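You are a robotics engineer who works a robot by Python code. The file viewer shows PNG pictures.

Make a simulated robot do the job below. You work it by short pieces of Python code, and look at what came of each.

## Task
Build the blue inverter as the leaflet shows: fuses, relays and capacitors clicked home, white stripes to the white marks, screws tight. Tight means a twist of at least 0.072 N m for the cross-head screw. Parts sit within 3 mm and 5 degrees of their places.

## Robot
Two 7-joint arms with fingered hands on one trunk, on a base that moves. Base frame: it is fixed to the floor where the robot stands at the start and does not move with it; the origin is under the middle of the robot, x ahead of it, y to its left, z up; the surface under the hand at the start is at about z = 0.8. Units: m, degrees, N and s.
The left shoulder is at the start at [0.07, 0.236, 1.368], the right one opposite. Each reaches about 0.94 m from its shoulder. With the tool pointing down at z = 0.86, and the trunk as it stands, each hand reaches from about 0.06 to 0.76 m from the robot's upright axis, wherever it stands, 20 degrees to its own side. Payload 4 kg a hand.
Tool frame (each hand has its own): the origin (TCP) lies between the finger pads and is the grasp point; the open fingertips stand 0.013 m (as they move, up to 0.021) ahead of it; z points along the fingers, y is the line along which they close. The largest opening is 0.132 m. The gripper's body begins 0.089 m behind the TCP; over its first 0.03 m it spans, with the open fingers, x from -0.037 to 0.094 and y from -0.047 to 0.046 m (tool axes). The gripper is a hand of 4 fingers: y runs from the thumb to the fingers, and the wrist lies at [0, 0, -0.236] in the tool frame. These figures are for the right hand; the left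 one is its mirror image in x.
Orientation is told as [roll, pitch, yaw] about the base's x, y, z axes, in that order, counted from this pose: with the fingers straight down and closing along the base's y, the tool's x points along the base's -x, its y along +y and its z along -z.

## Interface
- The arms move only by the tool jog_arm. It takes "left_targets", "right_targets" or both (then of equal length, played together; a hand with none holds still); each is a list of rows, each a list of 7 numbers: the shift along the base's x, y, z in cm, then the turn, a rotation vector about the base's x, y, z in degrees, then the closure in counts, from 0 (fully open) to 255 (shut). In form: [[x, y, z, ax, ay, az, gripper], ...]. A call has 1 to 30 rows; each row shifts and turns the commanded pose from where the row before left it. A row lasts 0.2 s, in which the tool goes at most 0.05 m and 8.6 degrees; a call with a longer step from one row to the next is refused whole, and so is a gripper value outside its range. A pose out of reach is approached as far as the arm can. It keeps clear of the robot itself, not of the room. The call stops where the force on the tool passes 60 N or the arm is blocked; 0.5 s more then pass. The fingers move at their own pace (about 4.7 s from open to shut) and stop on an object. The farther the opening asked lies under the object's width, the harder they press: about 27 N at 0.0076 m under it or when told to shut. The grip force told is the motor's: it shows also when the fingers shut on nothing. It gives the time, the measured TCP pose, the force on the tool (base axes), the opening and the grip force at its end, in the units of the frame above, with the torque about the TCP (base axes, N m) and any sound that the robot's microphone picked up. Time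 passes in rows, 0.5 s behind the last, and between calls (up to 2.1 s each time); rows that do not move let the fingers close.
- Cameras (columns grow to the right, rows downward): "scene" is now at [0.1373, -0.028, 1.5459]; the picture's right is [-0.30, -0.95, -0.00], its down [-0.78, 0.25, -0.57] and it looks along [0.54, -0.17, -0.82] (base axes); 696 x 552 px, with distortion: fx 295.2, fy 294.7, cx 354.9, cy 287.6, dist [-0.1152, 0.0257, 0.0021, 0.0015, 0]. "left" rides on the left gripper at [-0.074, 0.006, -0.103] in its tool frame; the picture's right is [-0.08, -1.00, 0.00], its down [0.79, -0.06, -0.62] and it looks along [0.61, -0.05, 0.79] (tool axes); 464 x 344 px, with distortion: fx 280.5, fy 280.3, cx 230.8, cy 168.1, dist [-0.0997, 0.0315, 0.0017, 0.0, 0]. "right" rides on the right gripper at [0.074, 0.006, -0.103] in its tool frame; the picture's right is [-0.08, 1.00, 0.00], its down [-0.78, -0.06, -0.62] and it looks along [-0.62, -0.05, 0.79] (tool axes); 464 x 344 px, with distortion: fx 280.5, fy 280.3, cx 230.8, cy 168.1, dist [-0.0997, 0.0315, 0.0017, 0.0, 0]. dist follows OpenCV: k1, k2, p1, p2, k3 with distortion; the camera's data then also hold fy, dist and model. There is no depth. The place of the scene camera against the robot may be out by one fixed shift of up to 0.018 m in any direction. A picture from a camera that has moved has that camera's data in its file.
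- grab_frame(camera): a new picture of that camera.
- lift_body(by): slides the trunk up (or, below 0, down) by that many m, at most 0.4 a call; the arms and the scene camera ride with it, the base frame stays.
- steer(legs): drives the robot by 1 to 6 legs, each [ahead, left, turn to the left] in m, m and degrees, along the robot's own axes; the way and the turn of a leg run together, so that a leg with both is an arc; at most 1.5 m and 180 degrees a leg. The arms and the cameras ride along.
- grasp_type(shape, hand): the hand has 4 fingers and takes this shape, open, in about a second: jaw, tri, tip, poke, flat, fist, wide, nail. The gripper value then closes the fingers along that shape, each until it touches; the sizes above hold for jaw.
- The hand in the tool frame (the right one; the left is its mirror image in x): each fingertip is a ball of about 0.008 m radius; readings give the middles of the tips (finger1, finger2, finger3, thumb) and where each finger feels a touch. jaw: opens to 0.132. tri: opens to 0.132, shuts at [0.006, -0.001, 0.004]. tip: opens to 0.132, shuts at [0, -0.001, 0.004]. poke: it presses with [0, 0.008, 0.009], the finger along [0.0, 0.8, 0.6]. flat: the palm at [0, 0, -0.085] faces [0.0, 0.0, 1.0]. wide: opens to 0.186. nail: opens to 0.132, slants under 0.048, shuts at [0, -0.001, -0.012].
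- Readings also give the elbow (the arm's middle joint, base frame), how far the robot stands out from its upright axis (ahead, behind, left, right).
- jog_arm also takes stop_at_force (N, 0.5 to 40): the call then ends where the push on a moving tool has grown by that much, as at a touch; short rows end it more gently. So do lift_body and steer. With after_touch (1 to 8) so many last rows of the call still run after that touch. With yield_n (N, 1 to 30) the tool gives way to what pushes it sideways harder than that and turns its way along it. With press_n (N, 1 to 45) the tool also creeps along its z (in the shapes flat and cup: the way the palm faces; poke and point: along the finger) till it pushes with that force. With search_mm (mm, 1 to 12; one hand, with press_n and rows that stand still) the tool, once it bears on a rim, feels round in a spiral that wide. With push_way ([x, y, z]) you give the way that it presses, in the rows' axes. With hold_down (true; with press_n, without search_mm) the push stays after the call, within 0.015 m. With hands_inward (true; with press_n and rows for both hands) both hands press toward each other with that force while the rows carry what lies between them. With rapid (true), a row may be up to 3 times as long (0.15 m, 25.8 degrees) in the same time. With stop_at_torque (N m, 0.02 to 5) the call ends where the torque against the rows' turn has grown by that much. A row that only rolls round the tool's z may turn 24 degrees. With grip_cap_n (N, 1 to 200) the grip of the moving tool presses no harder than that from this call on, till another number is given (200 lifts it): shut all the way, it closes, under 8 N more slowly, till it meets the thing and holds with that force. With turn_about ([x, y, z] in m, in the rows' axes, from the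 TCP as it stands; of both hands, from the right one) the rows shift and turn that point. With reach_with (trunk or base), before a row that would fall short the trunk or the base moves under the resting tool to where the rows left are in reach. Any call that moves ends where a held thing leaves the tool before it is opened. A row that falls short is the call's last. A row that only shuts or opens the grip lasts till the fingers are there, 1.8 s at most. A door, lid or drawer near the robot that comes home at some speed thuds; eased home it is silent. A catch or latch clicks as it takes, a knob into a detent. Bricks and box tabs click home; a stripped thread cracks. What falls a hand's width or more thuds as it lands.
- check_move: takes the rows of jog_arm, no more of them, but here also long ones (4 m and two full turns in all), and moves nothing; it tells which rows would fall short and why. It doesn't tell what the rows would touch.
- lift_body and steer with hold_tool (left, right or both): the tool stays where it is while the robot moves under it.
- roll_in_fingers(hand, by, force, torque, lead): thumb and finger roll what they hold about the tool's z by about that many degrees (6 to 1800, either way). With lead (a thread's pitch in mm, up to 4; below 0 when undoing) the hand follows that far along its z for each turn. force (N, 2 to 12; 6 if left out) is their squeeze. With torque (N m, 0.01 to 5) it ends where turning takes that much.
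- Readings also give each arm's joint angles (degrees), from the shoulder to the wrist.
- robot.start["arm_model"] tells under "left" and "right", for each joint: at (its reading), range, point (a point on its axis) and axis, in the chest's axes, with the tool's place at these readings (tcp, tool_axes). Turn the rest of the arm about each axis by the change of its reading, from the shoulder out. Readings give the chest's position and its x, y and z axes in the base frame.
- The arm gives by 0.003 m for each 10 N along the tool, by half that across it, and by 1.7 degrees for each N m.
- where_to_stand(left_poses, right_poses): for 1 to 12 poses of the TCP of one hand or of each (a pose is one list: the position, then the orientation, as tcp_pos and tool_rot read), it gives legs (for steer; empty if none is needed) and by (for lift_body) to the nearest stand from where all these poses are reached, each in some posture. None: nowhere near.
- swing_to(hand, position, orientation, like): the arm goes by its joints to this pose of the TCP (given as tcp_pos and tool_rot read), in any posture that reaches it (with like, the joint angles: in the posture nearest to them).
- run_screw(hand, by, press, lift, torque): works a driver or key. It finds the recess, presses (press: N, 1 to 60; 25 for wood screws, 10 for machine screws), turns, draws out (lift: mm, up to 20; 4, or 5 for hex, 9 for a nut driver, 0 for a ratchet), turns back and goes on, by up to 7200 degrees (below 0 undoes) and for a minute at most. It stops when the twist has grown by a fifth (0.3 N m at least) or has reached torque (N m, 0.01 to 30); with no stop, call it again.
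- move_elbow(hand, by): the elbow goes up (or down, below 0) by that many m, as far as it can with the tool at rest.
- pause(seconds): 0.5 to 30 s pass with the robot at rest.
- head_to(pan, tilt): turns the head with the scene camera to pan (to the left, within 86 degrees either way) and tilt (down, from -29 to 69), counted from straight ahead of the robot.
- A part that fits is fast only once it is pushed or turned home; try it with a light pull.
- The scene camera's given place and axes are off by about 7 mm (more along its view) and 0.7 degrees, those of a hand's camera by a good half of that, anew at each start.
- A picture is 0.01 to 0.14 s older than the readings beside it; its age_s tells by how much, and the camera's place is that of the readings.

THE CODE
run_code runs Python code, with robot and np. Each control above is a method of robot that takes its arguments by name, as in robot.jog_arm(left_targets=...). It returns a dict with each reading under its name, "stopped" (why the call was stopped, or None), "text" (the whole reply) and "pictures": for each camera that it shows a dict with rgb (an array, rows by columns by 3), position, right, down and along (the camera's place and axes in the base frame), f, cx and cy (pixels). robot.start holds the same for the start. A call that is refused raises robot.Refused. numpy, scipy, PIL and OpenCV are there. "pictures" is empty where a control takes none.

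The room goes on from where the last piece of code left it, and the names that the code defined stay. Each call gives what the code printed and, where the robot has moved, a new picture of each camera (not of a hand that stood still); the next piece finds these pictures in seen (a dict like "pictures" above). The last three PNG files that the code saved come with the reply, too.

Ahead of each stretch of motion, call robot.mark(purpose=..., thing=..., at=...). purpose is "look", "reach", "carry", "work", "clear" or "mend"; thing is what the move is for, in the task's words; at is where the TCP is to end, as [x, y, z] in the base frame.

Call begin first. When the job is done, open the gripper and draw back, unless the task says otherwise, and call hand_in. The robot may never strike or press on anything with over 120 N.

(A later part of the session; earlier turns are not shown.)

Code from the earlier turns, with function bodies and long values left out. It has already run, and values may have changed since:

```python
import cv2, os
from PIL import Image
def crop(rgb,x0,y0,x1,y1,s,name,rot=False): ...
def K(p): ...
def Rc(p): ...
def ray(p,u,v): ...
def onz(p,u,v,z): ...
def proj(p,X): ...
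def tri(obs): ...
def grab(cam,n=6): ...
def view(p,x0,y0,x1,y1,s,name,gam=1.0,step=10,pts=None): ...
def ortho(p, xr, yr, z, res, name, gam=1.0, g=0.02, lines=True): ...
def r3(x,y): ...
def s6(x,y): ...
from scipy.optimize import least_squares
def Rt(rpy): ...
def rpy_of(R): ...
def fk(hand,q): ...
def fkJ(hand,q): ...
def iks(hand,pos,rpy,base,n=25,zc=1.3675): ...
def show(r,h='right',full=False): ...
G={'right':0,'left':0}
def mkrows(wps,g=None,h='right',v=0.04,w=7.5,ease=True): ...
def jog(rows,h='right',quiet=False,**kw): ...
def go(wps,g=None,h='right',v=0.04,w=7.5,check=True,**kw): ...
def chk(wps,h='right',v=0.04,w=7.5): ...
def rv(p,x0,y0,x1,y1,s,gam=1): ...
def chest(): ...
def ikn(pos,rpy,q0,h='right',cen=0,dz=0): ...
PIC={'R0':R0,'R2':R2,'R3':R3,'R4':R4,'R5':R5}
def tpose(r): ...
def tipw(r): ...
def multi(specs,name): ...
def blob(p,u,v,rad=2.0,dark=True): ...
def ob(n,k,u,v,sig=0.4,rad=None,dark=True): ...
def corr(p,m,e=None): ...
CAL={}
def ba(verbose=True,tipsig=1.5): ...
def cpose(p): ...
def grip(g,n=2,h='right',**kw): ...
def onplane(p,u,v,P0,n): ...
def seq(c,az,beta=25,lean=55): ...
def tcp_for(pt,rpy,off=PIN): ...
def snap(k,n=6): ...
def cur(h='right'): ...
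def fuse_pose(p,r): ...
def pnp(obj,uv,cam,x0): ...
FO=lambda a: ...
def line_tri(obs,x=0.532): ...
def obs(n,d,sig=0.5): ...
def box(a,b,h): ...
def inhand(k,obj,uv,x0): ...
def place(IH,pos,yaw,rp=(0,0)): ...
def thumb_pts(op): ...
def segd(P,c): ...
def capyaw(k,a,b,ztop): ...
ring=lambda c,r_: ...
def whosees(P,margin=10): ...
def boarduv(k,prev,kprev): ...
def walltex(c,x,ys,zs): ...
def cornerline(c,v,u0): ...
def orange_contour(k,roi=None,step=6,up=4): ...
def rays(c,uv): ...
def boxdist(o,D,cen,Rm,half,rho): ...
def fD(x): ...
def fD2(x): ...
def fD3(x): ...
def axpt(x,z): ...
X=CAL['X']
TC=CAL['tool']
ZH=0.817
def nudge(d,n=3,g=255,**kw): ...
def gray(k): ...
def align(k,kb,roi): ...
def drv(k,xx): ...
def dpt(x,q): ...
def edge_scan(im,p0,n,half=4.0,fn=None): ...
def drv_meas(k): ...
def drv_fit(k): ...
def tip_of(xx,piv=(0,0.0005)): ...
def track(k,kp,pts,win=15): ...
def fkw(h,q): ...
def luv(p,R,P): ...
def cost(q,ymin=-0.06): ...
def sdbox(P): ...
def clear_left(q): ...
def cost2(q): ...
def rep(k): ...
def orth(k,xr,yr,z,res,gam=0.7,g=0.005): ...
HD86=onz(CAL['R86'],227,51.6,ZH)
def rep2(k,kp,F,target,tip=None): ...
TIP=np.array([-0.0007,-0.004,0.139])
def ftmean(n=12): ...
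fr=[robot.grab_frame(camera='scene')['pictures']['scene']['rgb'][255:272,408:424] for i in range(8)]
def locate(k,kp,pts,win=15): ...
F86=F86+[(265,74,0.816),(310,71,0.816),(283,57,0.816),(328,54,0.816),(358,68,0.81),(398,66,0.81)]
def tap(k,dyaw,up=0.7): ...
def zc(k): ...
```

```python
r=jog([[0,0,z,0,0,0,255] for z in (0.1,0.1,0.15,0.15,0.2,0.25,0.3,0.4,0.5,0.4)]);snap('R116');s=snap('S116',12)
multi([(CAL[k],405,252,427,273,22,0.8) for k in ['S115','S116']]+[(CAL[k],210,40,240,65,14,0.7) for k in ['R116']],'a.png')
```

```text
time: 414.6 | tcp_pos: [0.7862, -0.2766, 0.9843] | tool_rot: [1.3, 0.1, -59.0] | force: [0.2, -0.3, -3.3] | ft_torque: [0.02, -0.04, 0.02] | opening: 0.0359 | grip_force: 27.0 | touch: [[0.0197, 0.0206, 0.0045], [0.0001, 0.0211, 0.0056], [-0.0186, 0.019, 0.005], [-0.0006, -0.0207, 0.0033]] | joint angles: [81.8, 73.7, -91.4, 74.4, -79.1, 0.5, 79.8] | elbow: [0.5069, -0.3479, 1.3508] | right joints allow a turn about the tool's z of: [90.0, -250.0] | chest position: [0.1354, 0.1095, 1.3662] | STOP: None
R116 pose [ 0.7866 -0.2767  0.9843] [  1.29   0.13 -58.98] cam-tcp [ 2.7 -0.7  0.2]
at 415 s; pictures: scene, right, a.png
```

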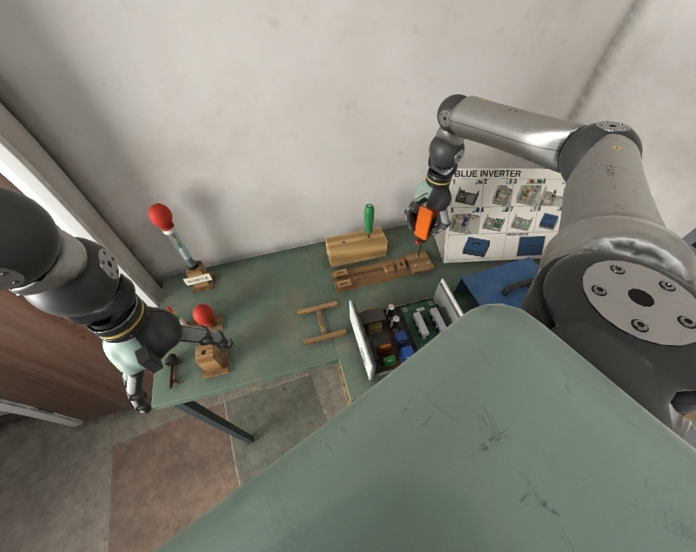

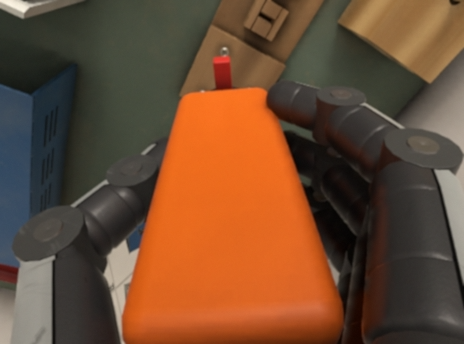

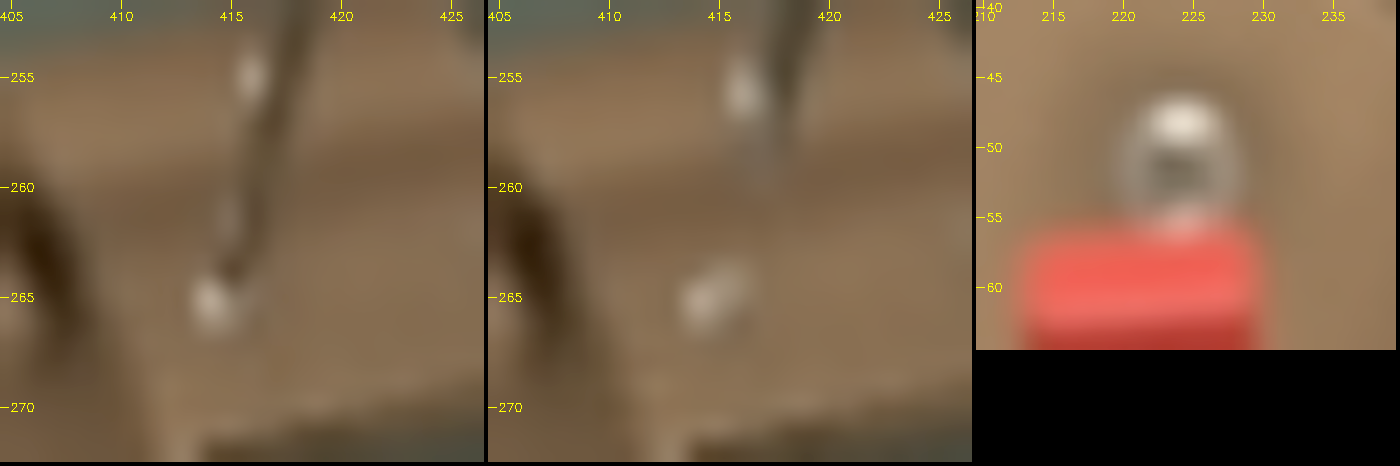

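```python
ims=[]
for k in ['R51','R86','R89','R95','R107','R116']:
    ims.append(ortho(CAL[k],(0.762,0.796),(-0.286,-0.256),0.815,0.000066,'/tmp/o.bmp',gam=0.7,g=0.005))
Image.fromarray(np.vstack([np.hstack(ims[:3]),np.hstack(ims[3:])])).save('a.png')
print(tri([(CAL['R49'],166.5,12.5),(CAL['R50'],158.5,22.5),(CAL['R64'],407,166.5),(CAL['R86'],241.7,26.3)]),tri([(CAL['R49'],66,147.5),(CAL['R50'],48.5,172),(CAL['R85'],12,62.5),(CAL['R93'],136.3,94)]))
p,R=cpose(PIC['R116']);x116=drv_fit('R116');print(p+R@tip_of(x116),onz(CAL['R116'],224,51.8,ZH))
```

```text
(array([ 0.766 , -0.2616,  0.8115]), [0.6, 1.2, 1.1, 0.3]) (array([ 0.845 , -0.3385,  0.8119]), [0.6, 0.8, 0.3, 0.2])
R116 driver [  0.4   1.2 -27.6] [ 1.7  -0.39  0.27] mad 0.14 tip [ -0.7  -3.7 139. ] bar 213.9 230.7
[ 0.7871 -0.2775  0.8453] [ 0.786  -0.2762  0.817 ]
at 415 s; pictures: a.png
```

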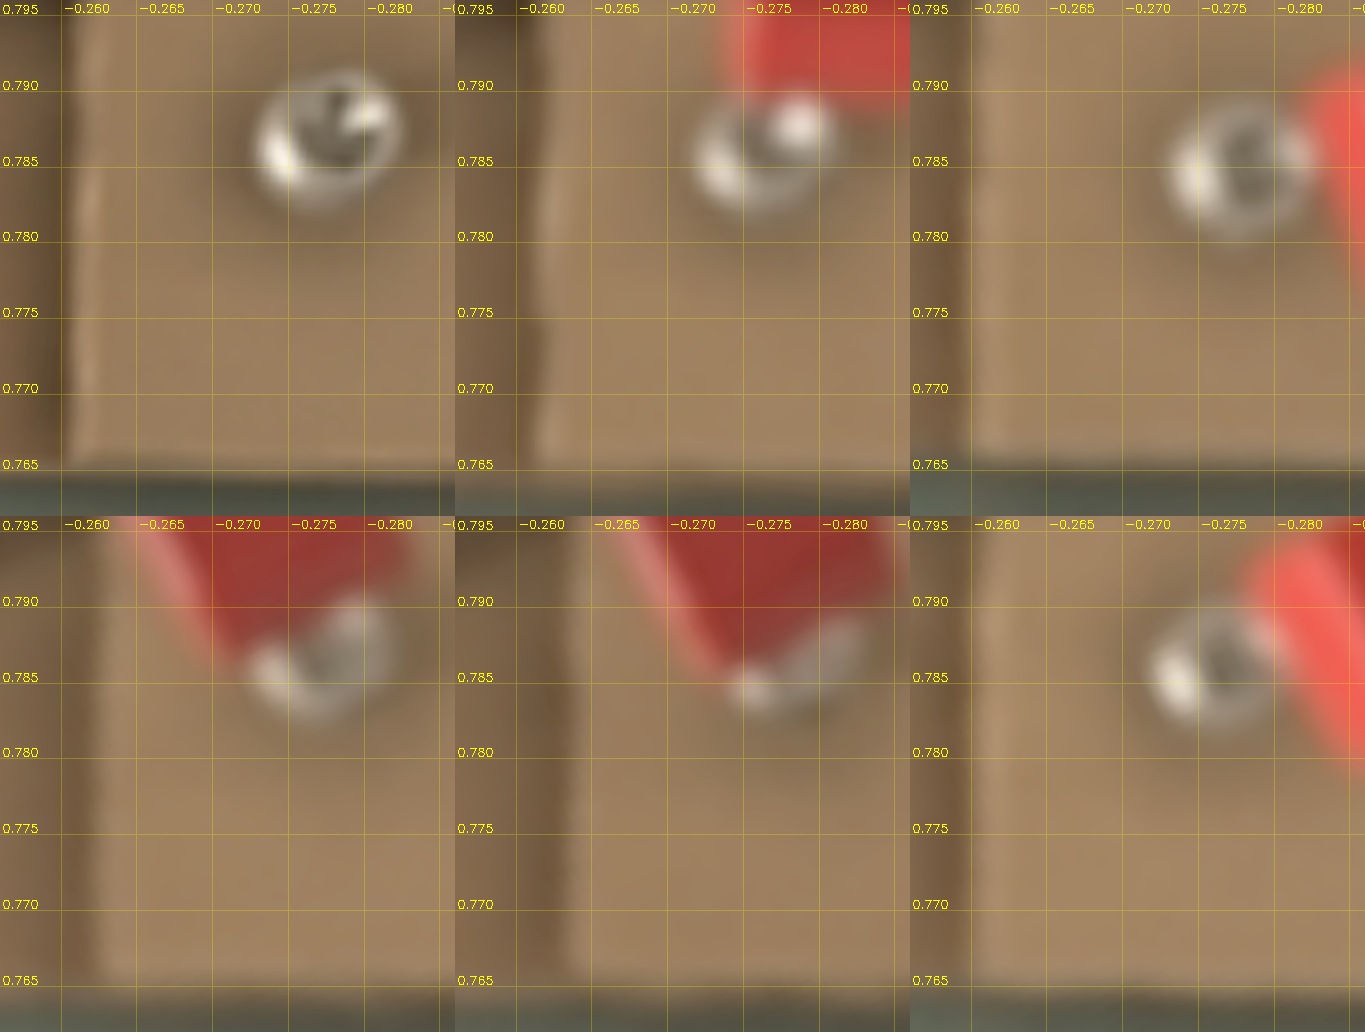

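```python
TIP=np.array([-0.001,-0.0035,0.139]);rpV=[1.5,0.3,-1]
print(np.degrees(Rt(rpV)@(TIP-[0,0.0005,0.005])/0.134))
t=tcp_for(X['dHole']+[0,0,0.027],rpV,off=TIP)
robot.mark(purpose='carry',thing='electric screwdriver',at=[float(t[0]),float(t[1]),0.946])
r=go([([0.80,-0.22,1.025],[1.4,0.2,-40]),([0.85,-0.10,1.04],rpV),(t,rpV)],v=0.03)
c=snap('R117');x117=drv_fit('R117');p,R=cpose(PIC['R117'])
multi([(c,120,10,300,100,7,0.7,[X['dHole'],X['sHole'],(p+R@TIP)*[1,1,0]+[0,0,0.871]])],'a.png')
```

```text
[  0.1238  -0.2121 -57.3224]
time: 417.4 | tcp_pos: [0.9099, -0.0714, 1.0365] | tool_rot: [1.7, 0.1, -1.0] | force: [0.6, -0.5, -3.6] | ft_torque: [0.03, 0.02, 0.01] | opening: 0.0356 | grip_force: 26.9 | touch: [[0.0192, 0.0217, 0.0051], [-0.001, 0.0211, 0.0055], [-0.0187, 0.0183, 0.005], [0.0001, -0.0209, 0.0031]] | joint angles: [98.4, 32.2, -123.3, 40.9, -74.6, 27.6, 31.6] | elbow: [0.618, -0.1318, 1.3956] | right joints allow a turn about the tool's z of: [150.0, -220.0] | chest position: [0.1361, 0.111, 1.3664] | STOP: None
R117 pose [ 0.9102 -0.0715  1.0364] [ 1.68  0.07 -1.04] cam-tcp [ 1.8 -0.5 -0.5]
R117 driver [ -0.7   1.  -25.5] [1.92 0.13 0.29] mad 0.11 tip [ -0.3  -4.5 139. ] bar 214.2 231.0
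at 417 s; pictures: scene, right, a.png
```

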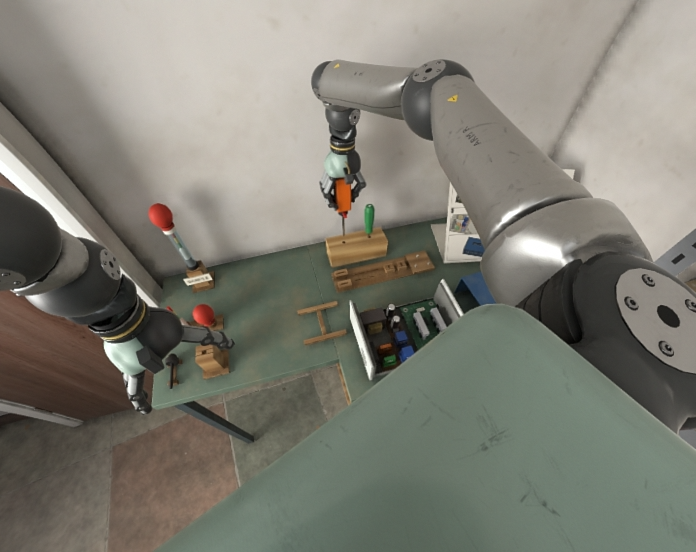

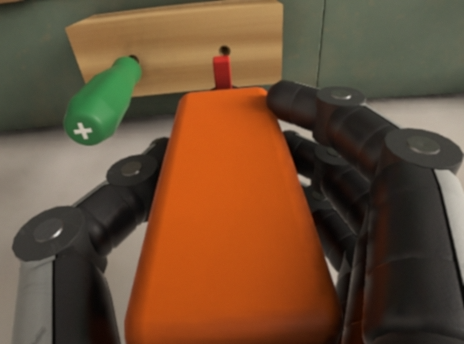

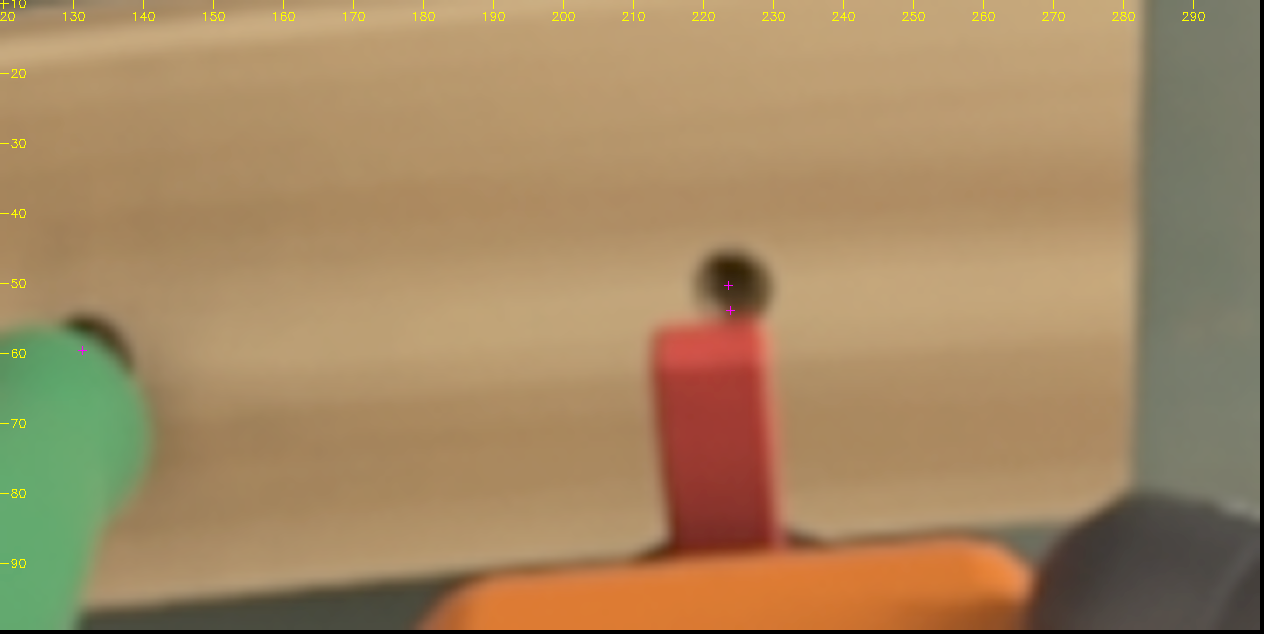

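```python
print(tip_of(x117))
r=jog([[-0.11,0.02,-0.6,0,0,0,255]]*2+[[0,0,-0.6,0,0,0,255]]*12+[[0,0,-0.15,0,0,0,255]]*6,stop_at_force=3.5)
c=snap('R118');x118=drv_fit('R118');print(tip_of(x118));p,R=cpose(PIC['R118']);print(R.T@(X['dHole']-p))
```

```text
[ 0.0014 -0.0031  0.139 ]
time: 422.6 | tcp_pos: [0.9083, -0.0699, 0.9464] | tool_rot: [1.5, 0.0, -1.1] | force: [0.2, -0.2, -3.0] | ft_torque: [-0.06, 0.01, 0.03] | opening: 0.0354 | grip_force: 27.5 | touch: [[0.0192, 0.0209, 0.0043], [0.0004, 0.0208, 0.0044], [-0.019, 0.0192, 0.0056], [0.0004, -0.0209, 0.0031]] | joint angles: [87.8, 29.2, -122.7, 34.1, -66.7, 27.3, 32.4] | elbow: [0.6226, -0.1126, 1.3396] | right joints allow a turn about the tool's z of: [150.0, -220.0] | chest position: [0.1375, 0.1114, 1.3661] | stopped in row 20 (right hand): the force on the tool changed by as much as was asked; the commanded pose now lies on the row's line, as far along as the tool got | STOP: stopped in row 20 (right hand): the force on the tool changed by as much as was asked; the commanded pose now lies on the row's line, as far along as the tool got
R118 pose [ 0.9085 -0.0698  0.9461] [ 1.5   0.04 -1.1 ] cam-tcp [ 1.2  0.4 -1.8]
R118 driver [ -0.8   0.9 -24.5] [ 1.64 -0.44  0.31] mad 0.16 tip [ -2.   -3.8 139. ] bar 213.7 230.6
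[ 0.0007 -0.0026  0.139 ]
[ 0.0006 -0.003   0.0754]
at 423 s; pictures: scene, right
```

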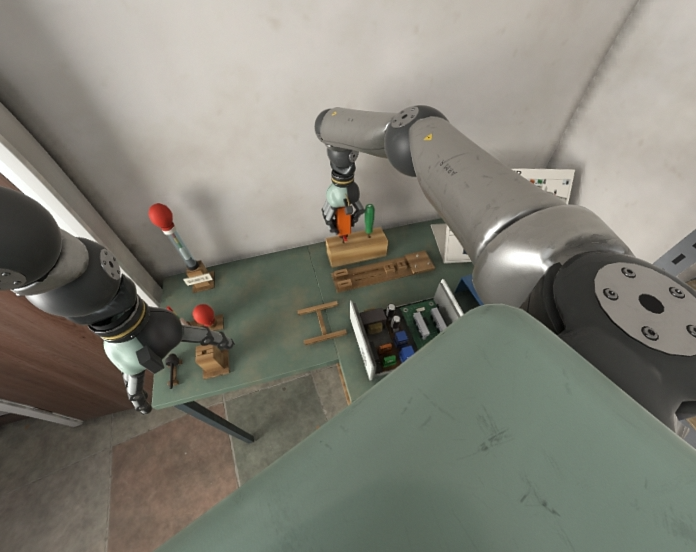

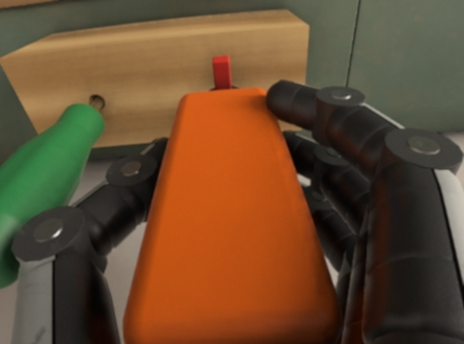

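```python
robot.mark(purpose='clear',thing='electric screwdriver',at=[0.80,-0.10,0.96])
r=grip(150,1)
if r['right_opening']>0.048:
    r=go([([0.89,-0.0700,0.958],None),([0.83,-0.072,0.962],None),([0.795,-0.11,0.955],[0,0,-8])],v=0.025)
    robot.mark(purpose='reach',thing='screw',at=[0.7864,-0.2773,0.805])
    r=show(robot.grasp_type(shape='nail',hand='right'),full=True);G['right']=0
    c=snap('R119');s=snap('S119');multi([(s,315,190,395,270,6,0.8),(CAL['S79'],315,190,395,270,6,0.8)],'a.png')
```

```text
time: 424.7 | tcp_pos: [0.908, -0.069, 0.9466] | tool_rot: [1.6, 0.0, -1.1] | force: [0.0, 0.0, -0.1] | mean force: [-0.12, -0.43, -0.45] | ft_torque: [0.03, 0.03, -0.02] | opening: 0.0548 | grip_force: 0.2 | joint angles: [88.0, 30.0, -121.9, 35.7, -66.7, 26.3, 32.8] | elbow: [0.6213, -0.1201, 1.3386] | right joints allow a turn about the tool's z of: [150.0, -220.0] | chest position: [0.137, 0.1116, 1.3661] | STOP: None
time: 427.2 | tcp_pos: [0.7933, -0.1115, 0.9541] | tool_rot: [0.2, 0.1, -7.9] | force: [-0.3, -0.3, -0.9] | ft_torque: [-0.02, -0.02, 0.02] | opening: 0.0548 | grip_force: 0.1 | joint angles: [91.7, 57.0, -110.9, 81.9, -70.6, 3.6, 53.3] | elbow: [0.5754, -0.272, 1.3609] | right joints allow a turn about the tool's z of: [120.0, -230.0] | chest position: [0.1361, 0.1096, 1.3652] | STOP: None
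time: 428.1 | tcp_pos: [0.7932, -0.1114, 0.9542] | tool_rot: [0.3, 0.0, -7.9] | force: [0.5, -0.2, -0.4] | ft_torque: [0.0, 0.0, 0.02] | opening: 0.132 | grip_force: 0.1 | shape: nail | fingertips: [[0.0232, 0.0997, -0.0094], [-0.0005, 0.0734, 0.0058], [-0.0224, 0.0969, -0.0077], [0.0001, -0.0723, 0.0049]] | joint angles: [91.7, 57.0, -110.9, 81.9, -70.6, 3.6, 53.3] | elbow: [0.5754, -0.272, 1.3609] | robot x, y, heading: [0.1326, 0.1121, 20.1] | chest position: [0.1361, 0.1096, 1.3652] | STOP: None
R119 pose [ 0.7932 -0.1114  0.9542] [ 0.19  0.   -7.83] cam-tcp [ 0.3 -0.3 -0.3]
at 428 s; pictures: scene, right, a.png
```

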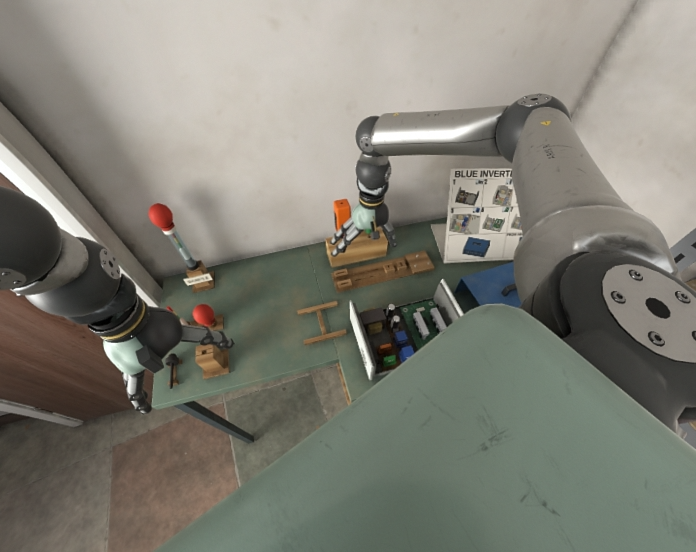

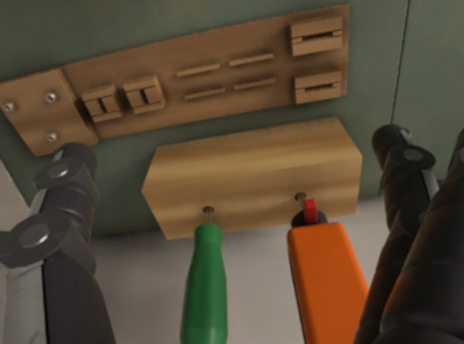

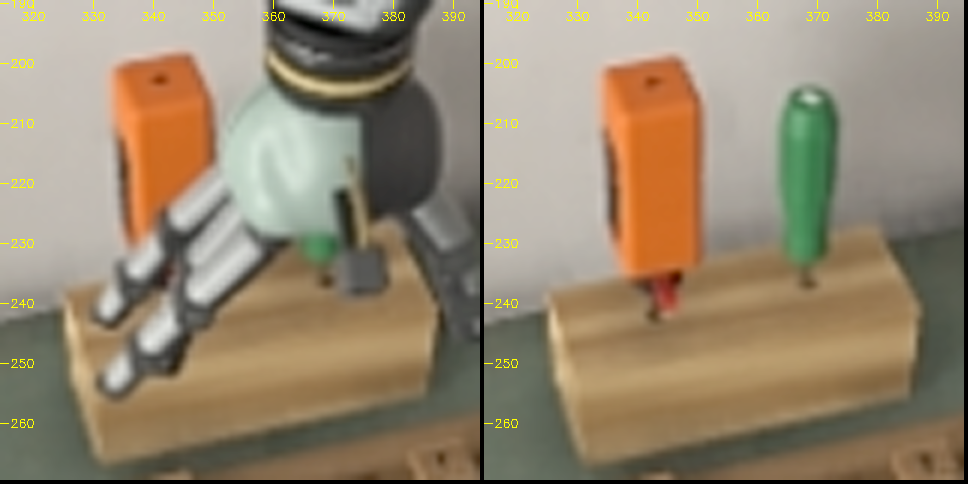

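```python
rp=[0,0,-90];NP=np.array([0,-0.001,-0.012]);t=tcp_for([0.7870,-0.2773,0.85],rp,off=NP)
r=go([([0.79,-0.235,0.91],[0,0,-65]),(t,rp)],g=218,v=0.012,w=4.5,grip_cap_n=5);print(r['right_fingertips'])
c=snap('R120');view(c,0,0,464,344,3,'a.png',gam=0.7,step=20,pts=[X['sc1'],X['sc2'],X['sc3']])
```

```text
time: 432.8 | tcp_pos: [0.7883, -0.2762, 0.8376] | tool_rot: [-0.3, 0.3, -89.6] | force: [-0.3, -0.5, 0.3] | ft_torque: [-0.01, -0.03, 0.03] | opening: 0.0187 | grip_force: 0.1 | joint angles: [70.6, 62.4, -104.1, 59.4, -58.3, 7.8, 109.9] | elbow: [0.5392, -0.3032, 1.2982] | right joints allow a turn about the tool's z of: [70.0, -300.0] | chest position: [0.1364, 0.1108, 1.3655] | STOP: None
[[0.023, 0.099, -0.0085], [0.0, 0.017, -0.0111], [-0.0231, 0.1028, -0.0129], [0.0007, -0.019, -0.0123]]
R120 pose [ 0.7886 -0.2762  0.8376] [ -0.34   0.32 -89.63] cam-tcp [ 1.9  0.1 -0.1]
at 433 s; pictures: scene, right, a.png
```

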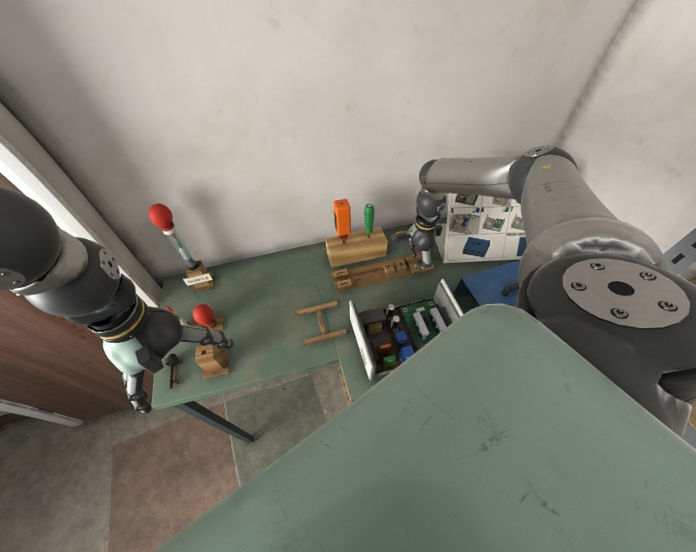

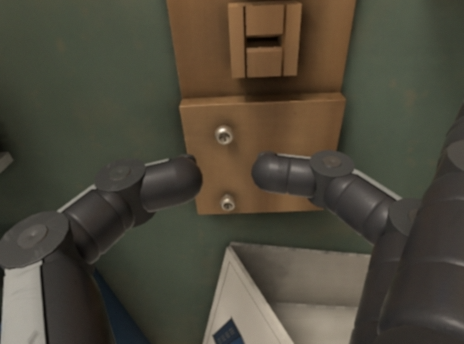

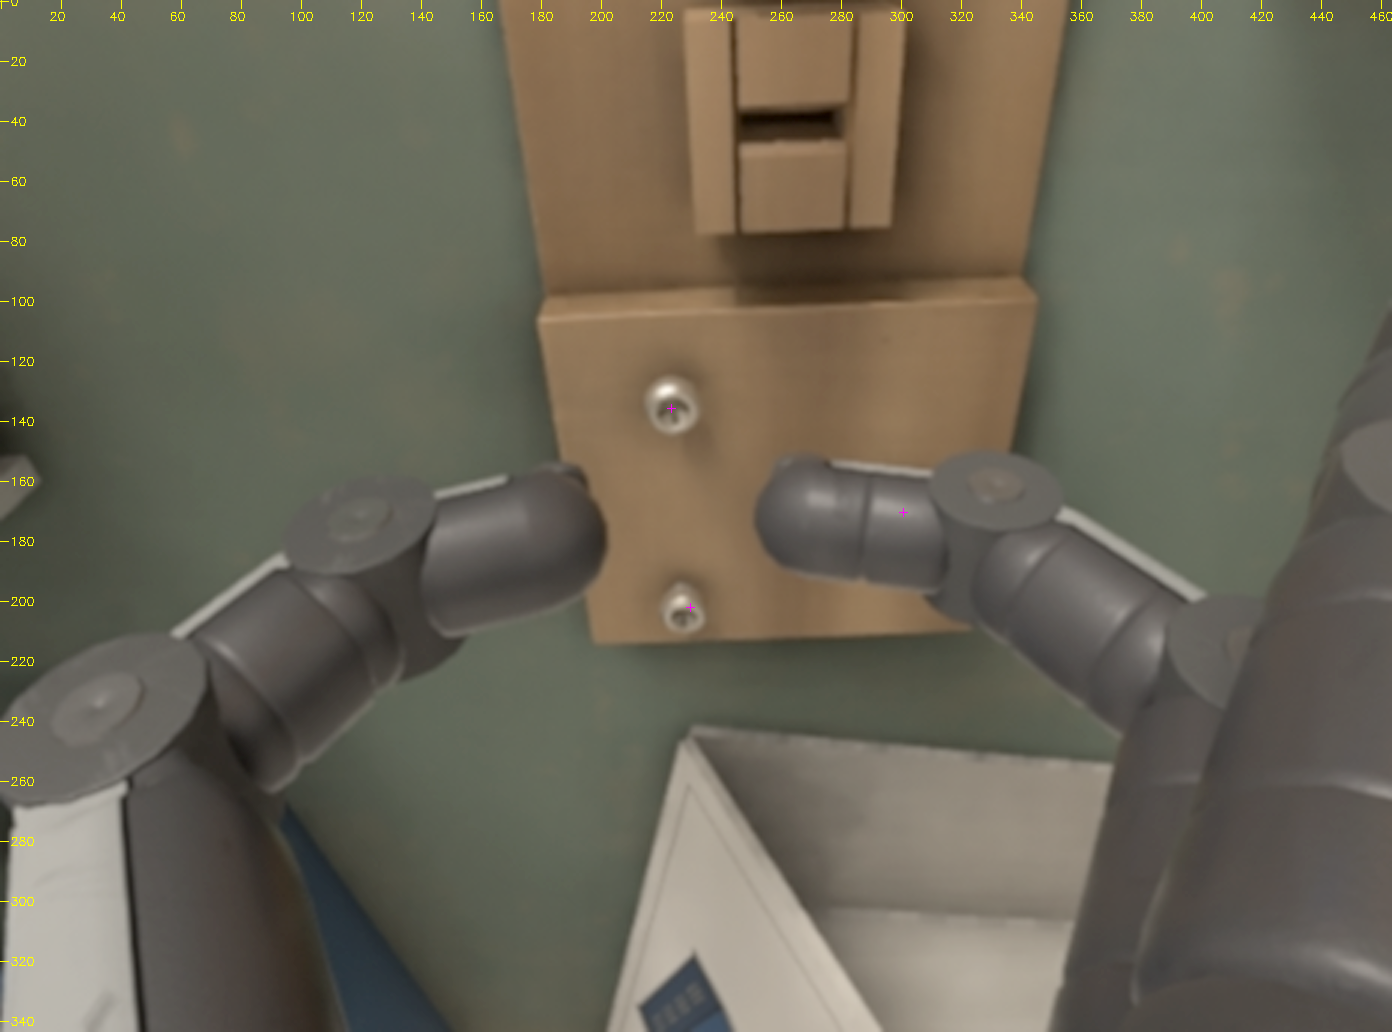

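```python
c=snap('R120',20)
multi([(c,208,118,240,152,16,0.6),(c,211,186,243,218,16,0.6),(c,160,140,290,205,10,0.5)],'a.png')
for n,(u,v,x) in {'th j1':(119.5,173,0.0105),'th j2':(32,235,0.012),'f j1':(331.5,161.5,0.0105),'thtip':(181,179,0),'ftip':(270,173,0),'th nail':(194,158,0),'f nail':(259,156,0)}.items(): print(n,onplane(TC,u,v,[x,0,0],[1,0,0]))
print(onz(c,179,106,0.8117),onz(c,345,98,0.8117),onz(c,197,214,0.8117))
```

```text
R120 pose [ 0.7886 -0.2762  0.8376] [ -0.34   0.32 -89.63] cam-tcp [ 1.9  0.1 -0.1]
th j1 [ 0.0105 -0.0381 -0.0196]
th j2 [ 0.012  -0.0553 -0.0484]
f j1 [ 0.0105  0.0373 -0.0206]
thtip [ 0.     -0.0184 -0.0123]
ftip [ 0.     0.017 -0.012]
th nail [ 0.     -0.0145  0.0016]
f nail [ 0.      0.0137 -0.    ]
[ 0.7661 -0.2623  0.8117] [ 0.8455 -0.2631  0.8117] [ 0.7642 -0.337   0.8117]
at 433 s; pictures: a.png
```

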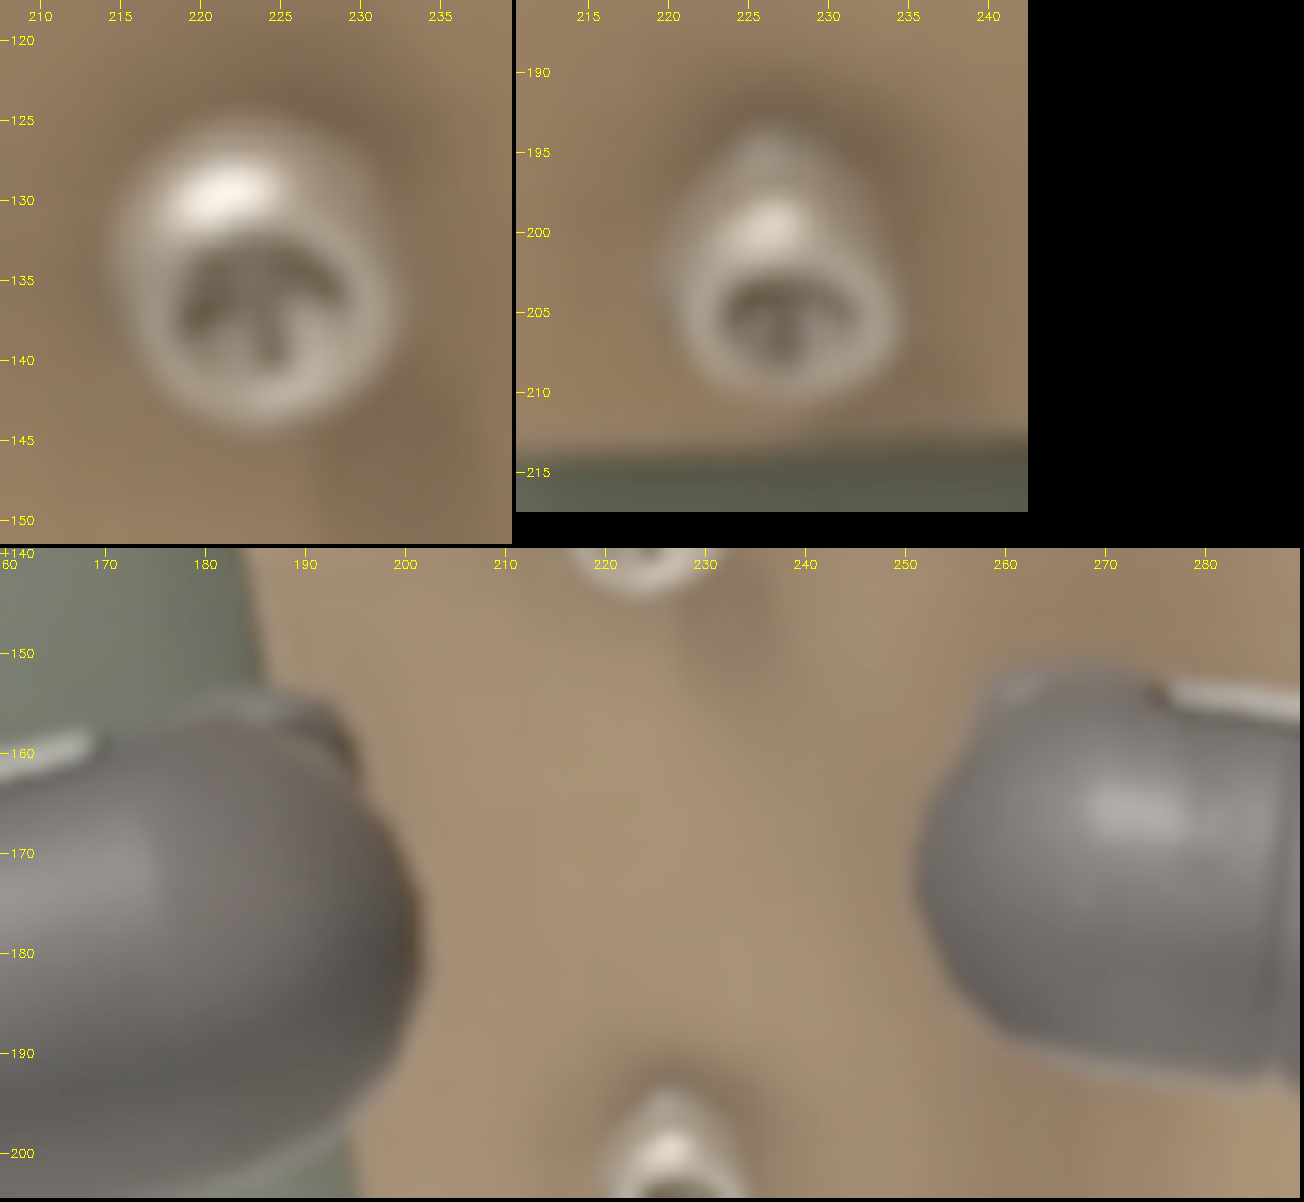

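```python
sp=onz(c,223.7,137.3,0.8185);print(sp,onz(c,227.6,206,0.8185),X['sc2'])
chk([([0.787,-0.277,0.86],[0,0,-90]),([0.70,-0.19,0.90],[0,0,-100]),([0.638,-0.175,0.87],[0,0,-108]),([0.638,-0.175,0.825],[0,0,-108])])
NP=np.array([0,-0.0008,-0.012]);rp=[0.8,0,-90];t=tcp_for([sp[0],sp[1],0.8245],rp,off=NP)
r=go([(t,rp)],v=0.008);c=snap('R121');p,R=cpose(PIC['R121'])
multi([(c,170,135,290,205,10,0.6,[sp,(p+R@NP)*[1,1,0]+[0,0,0.8185]])],'a.png')
```

```text
[ 0.7866 -0.2773  0.8185] [ 0.7849 -0.3243  0.8185] [ 0.7861 -0.324   0.8155]
8 every row is in reach
right fingertips at the last pose, as now bent (base frame): [[0.739, -0.184, 0.835], [0.654, -0.18, 0.837], [0.728, -0.229, 0.839], [0.62, -0.169, 0.838]]
time: 434.0 | tcp_pos: [0.7866, -0.277, 0.8125] | tool_rot: [0.9, -0.1, -90.2] | force: [-0.7, 0.5, -0.7] | ft_torque: [-0.01, 0.0, -0.01] | opening: 0.0187 | grip_force: 0.0 | joint angles: [68.5, 61.3, -106.4, 58.6, -53.1, 7.9, 112.0] | elbow: [0.5419, -0.2988, 1.2874] | right joints allow a turn about the tool's z of: [70.0, -300.0] | chest position: [0.1363, 0.1108, 1.3655] | STOP: None
R121 pose [ 0.7869 -0.2771  0.8126] [  0.94  -0.06 -90.2 ] cam-tcp [ 2.  -0.9  0.8]
at 434 s; pictures: scene, right, a.png
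```

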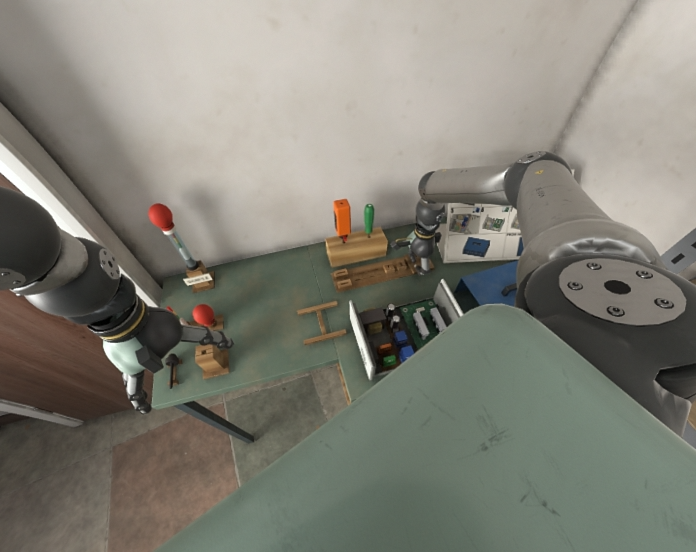

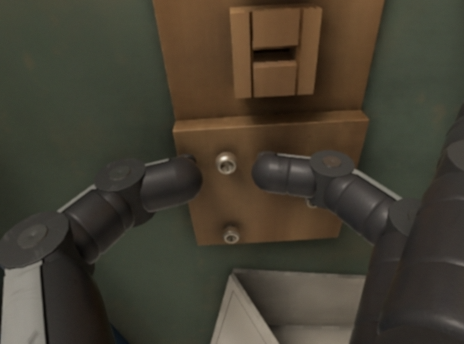

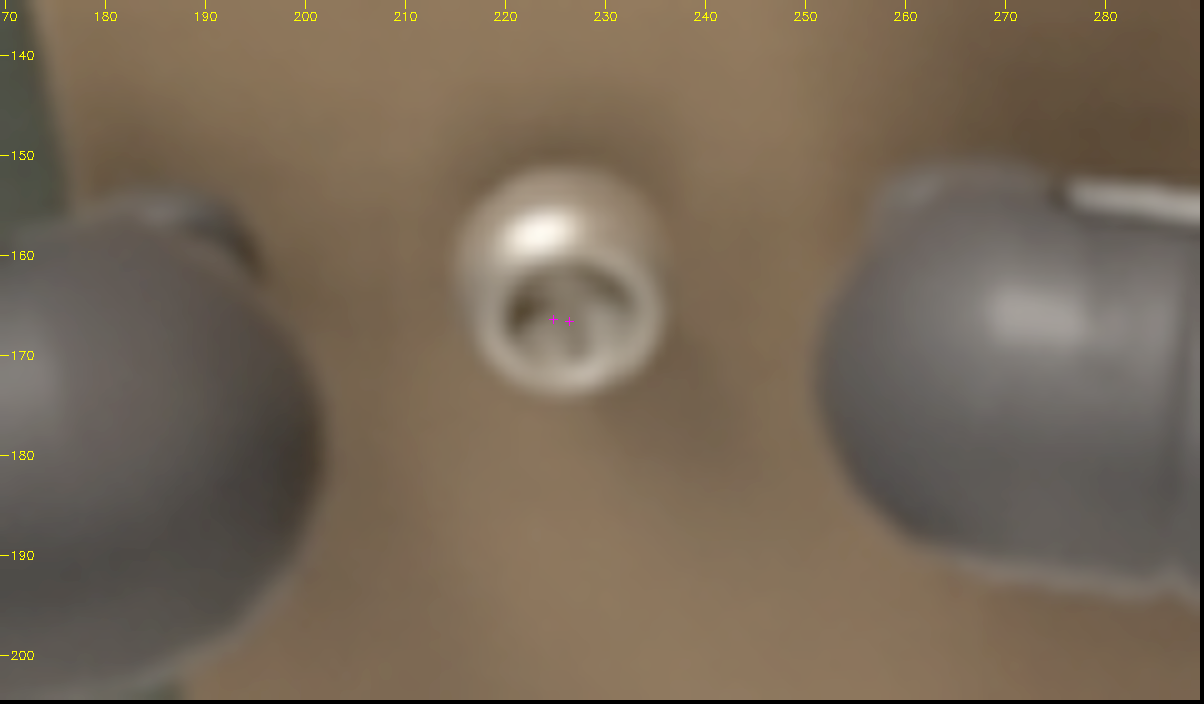

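```python
r=jog([[0,0,-0.1,0,0,0,222]]*2+[[0,0,0,0,0,0,222]]*3,press_n=3);snap('R122')
r=grip(255,4,press_n=3,grip_cap_n=5);print(r['right_fingertips']);c=snap('R123')
multi([(CAL[k],170,135,290,205,10,0.6) for k in('R122','R123')],'a.png')
```

```text
time: 435.2 | tcp_pos: [0.7867, -0.279, 0.8079] | tool_rot: [0.8, -0.2, -90.2] | force: [-0.8, -0.4, 2.8] | mean force: [-0.54, 0.09, 2.48] | ft_torque: [-0.02, 0.04, 0.02] | opening: 0.0172 | grip_force: 0.0 | touch: [-, -, -, [-0.0001, -0.0178, -0.0033]] | joint angles: [67.9, 60.6, -106.4, 57.5, -52.7, 8.3, 111.8] | elbow: [0.5434, -0.2926, 1.2878] | right joints allow a turn about the tool's z of: [70.0, -300.0] | chest position: [0.1365, 0.1103, 1.3654] | STOP: None
R122 pose [ 0.7869 -0.2789  0.8081] [  0.81  -0.21 -90.17] cam-tcp [1.6 0.5 1.5]
time: 437.0 | tcp_pos: [0.7877, -0.2771, 0.8082] | tool_rot: [0.9, -0.2, -90.2] | force: [-0.5, 0.6, 2.1] | mean force: [-0.37, 0.57, 2.16] | ft_torque: [-0.01, 0.0, -0.01] | opening: 0.0053 | grip_force: 4.4 | touch: [-, [0.0005, 0.0042, -0.01], -, [0.0003, -0.0062, -0.0087]] | joint angles: [67.8, 60.6, -106.4, 57.5, -52.6, 8.2, 111.8] | elbow: [0.5437, -0.2942, 1.2849] | right joints allow a turn about the tool's z of: [70.0, -300.0] | chest position: [0.1369, 0.1105, 1.3654] | STOP: None
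[[0.0234, 0.0873, -0.0009], [0.0006, 0.0089, -0.0106], [-0.0228, 0.0889, -0.0018], [0.0004, -0.0134, -0.0128]]
R123 pose [ 0.7878 -0.2771  0.8082] [  0.88  -0.17 -90.16] cam-tcp [ 0.8 -0.2 -0.2]
at 437 s; pictures: scene, right, a.png
```

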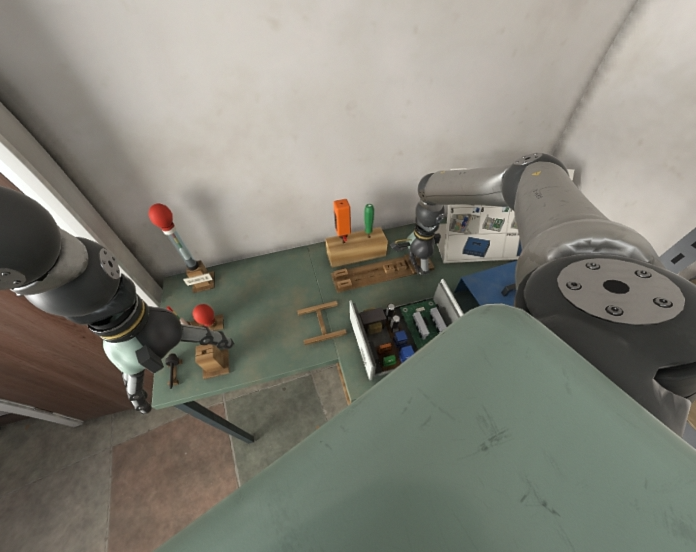

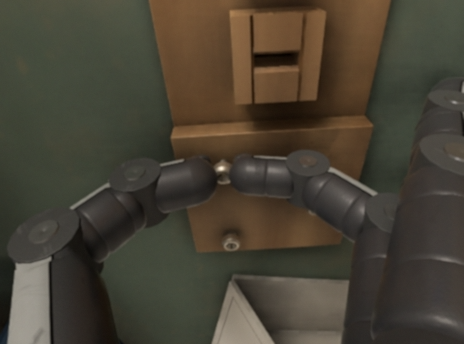

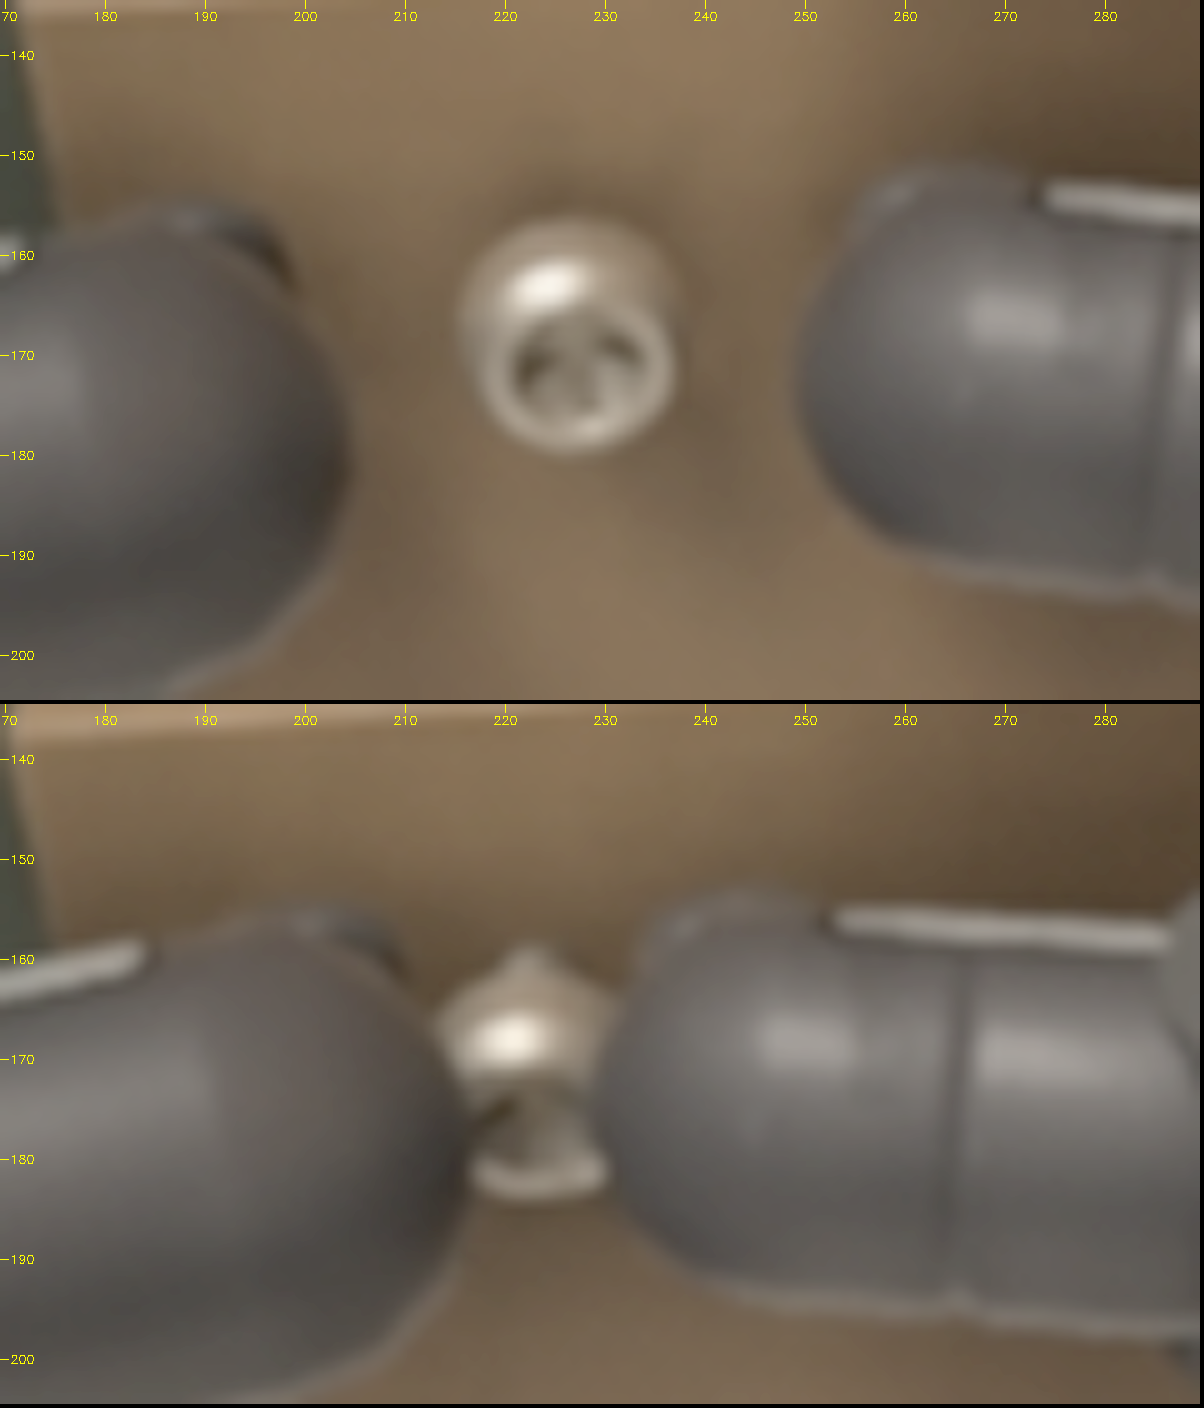

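```python
robot.mark(purpose='carry',thing='screw',at=[0.638,-0.175,0.828])
r=jog([[0,0,z,0,0,0,255] for z in (0.2,0.4,0.6,0.8,0.8,0.4)]);print(r['right_fingertips']);c=snap('R124',12);s=snap('S124')
multi([(CAL[k],170,125,290,205,10,0.6) for k in('R124',)],'a.png')
```

```text
time: 438.6 | tcp_pos: [0.7882, -0.2765, 0.8405] | tool_rot: [1.0, -0.1, -90.2] | force: [0.0, -0.3, -0.9] | ft_torque: [0.01, 0.03, 0.01] | opening: 0.0027 | grip_force: 5.2 | touch: [-, [-0.0007, 0.0025, -0.0048], -, [0.0003, -0.0051, -0.0047]] | joint angles: [71.3, 64.0, -105.0, 62.6, -56.7, 6.1, 111.9] | elbow: [0.5353, -0.311, 1.3013] | right joints allow a turn about the tool's z of: [70.0, -300.0] | chest position: [0.1354, 0.1092, 1.3659] | STOP: None
[[0.0229, 0.0897, -0.0019], [0.0005, 0.0069, -0.0113], [-0.023, 0.0825, 0.0014], [0.0006, -0.012, -0.0129]]
R124 pose [ 0.7883 -0.2766  0.8404] [  0.99  -0.12 -90.2 ] cam-tcp [ 0.8 -0.7 -0.7]
at 439 s; pictures: scene, right, a.png
```

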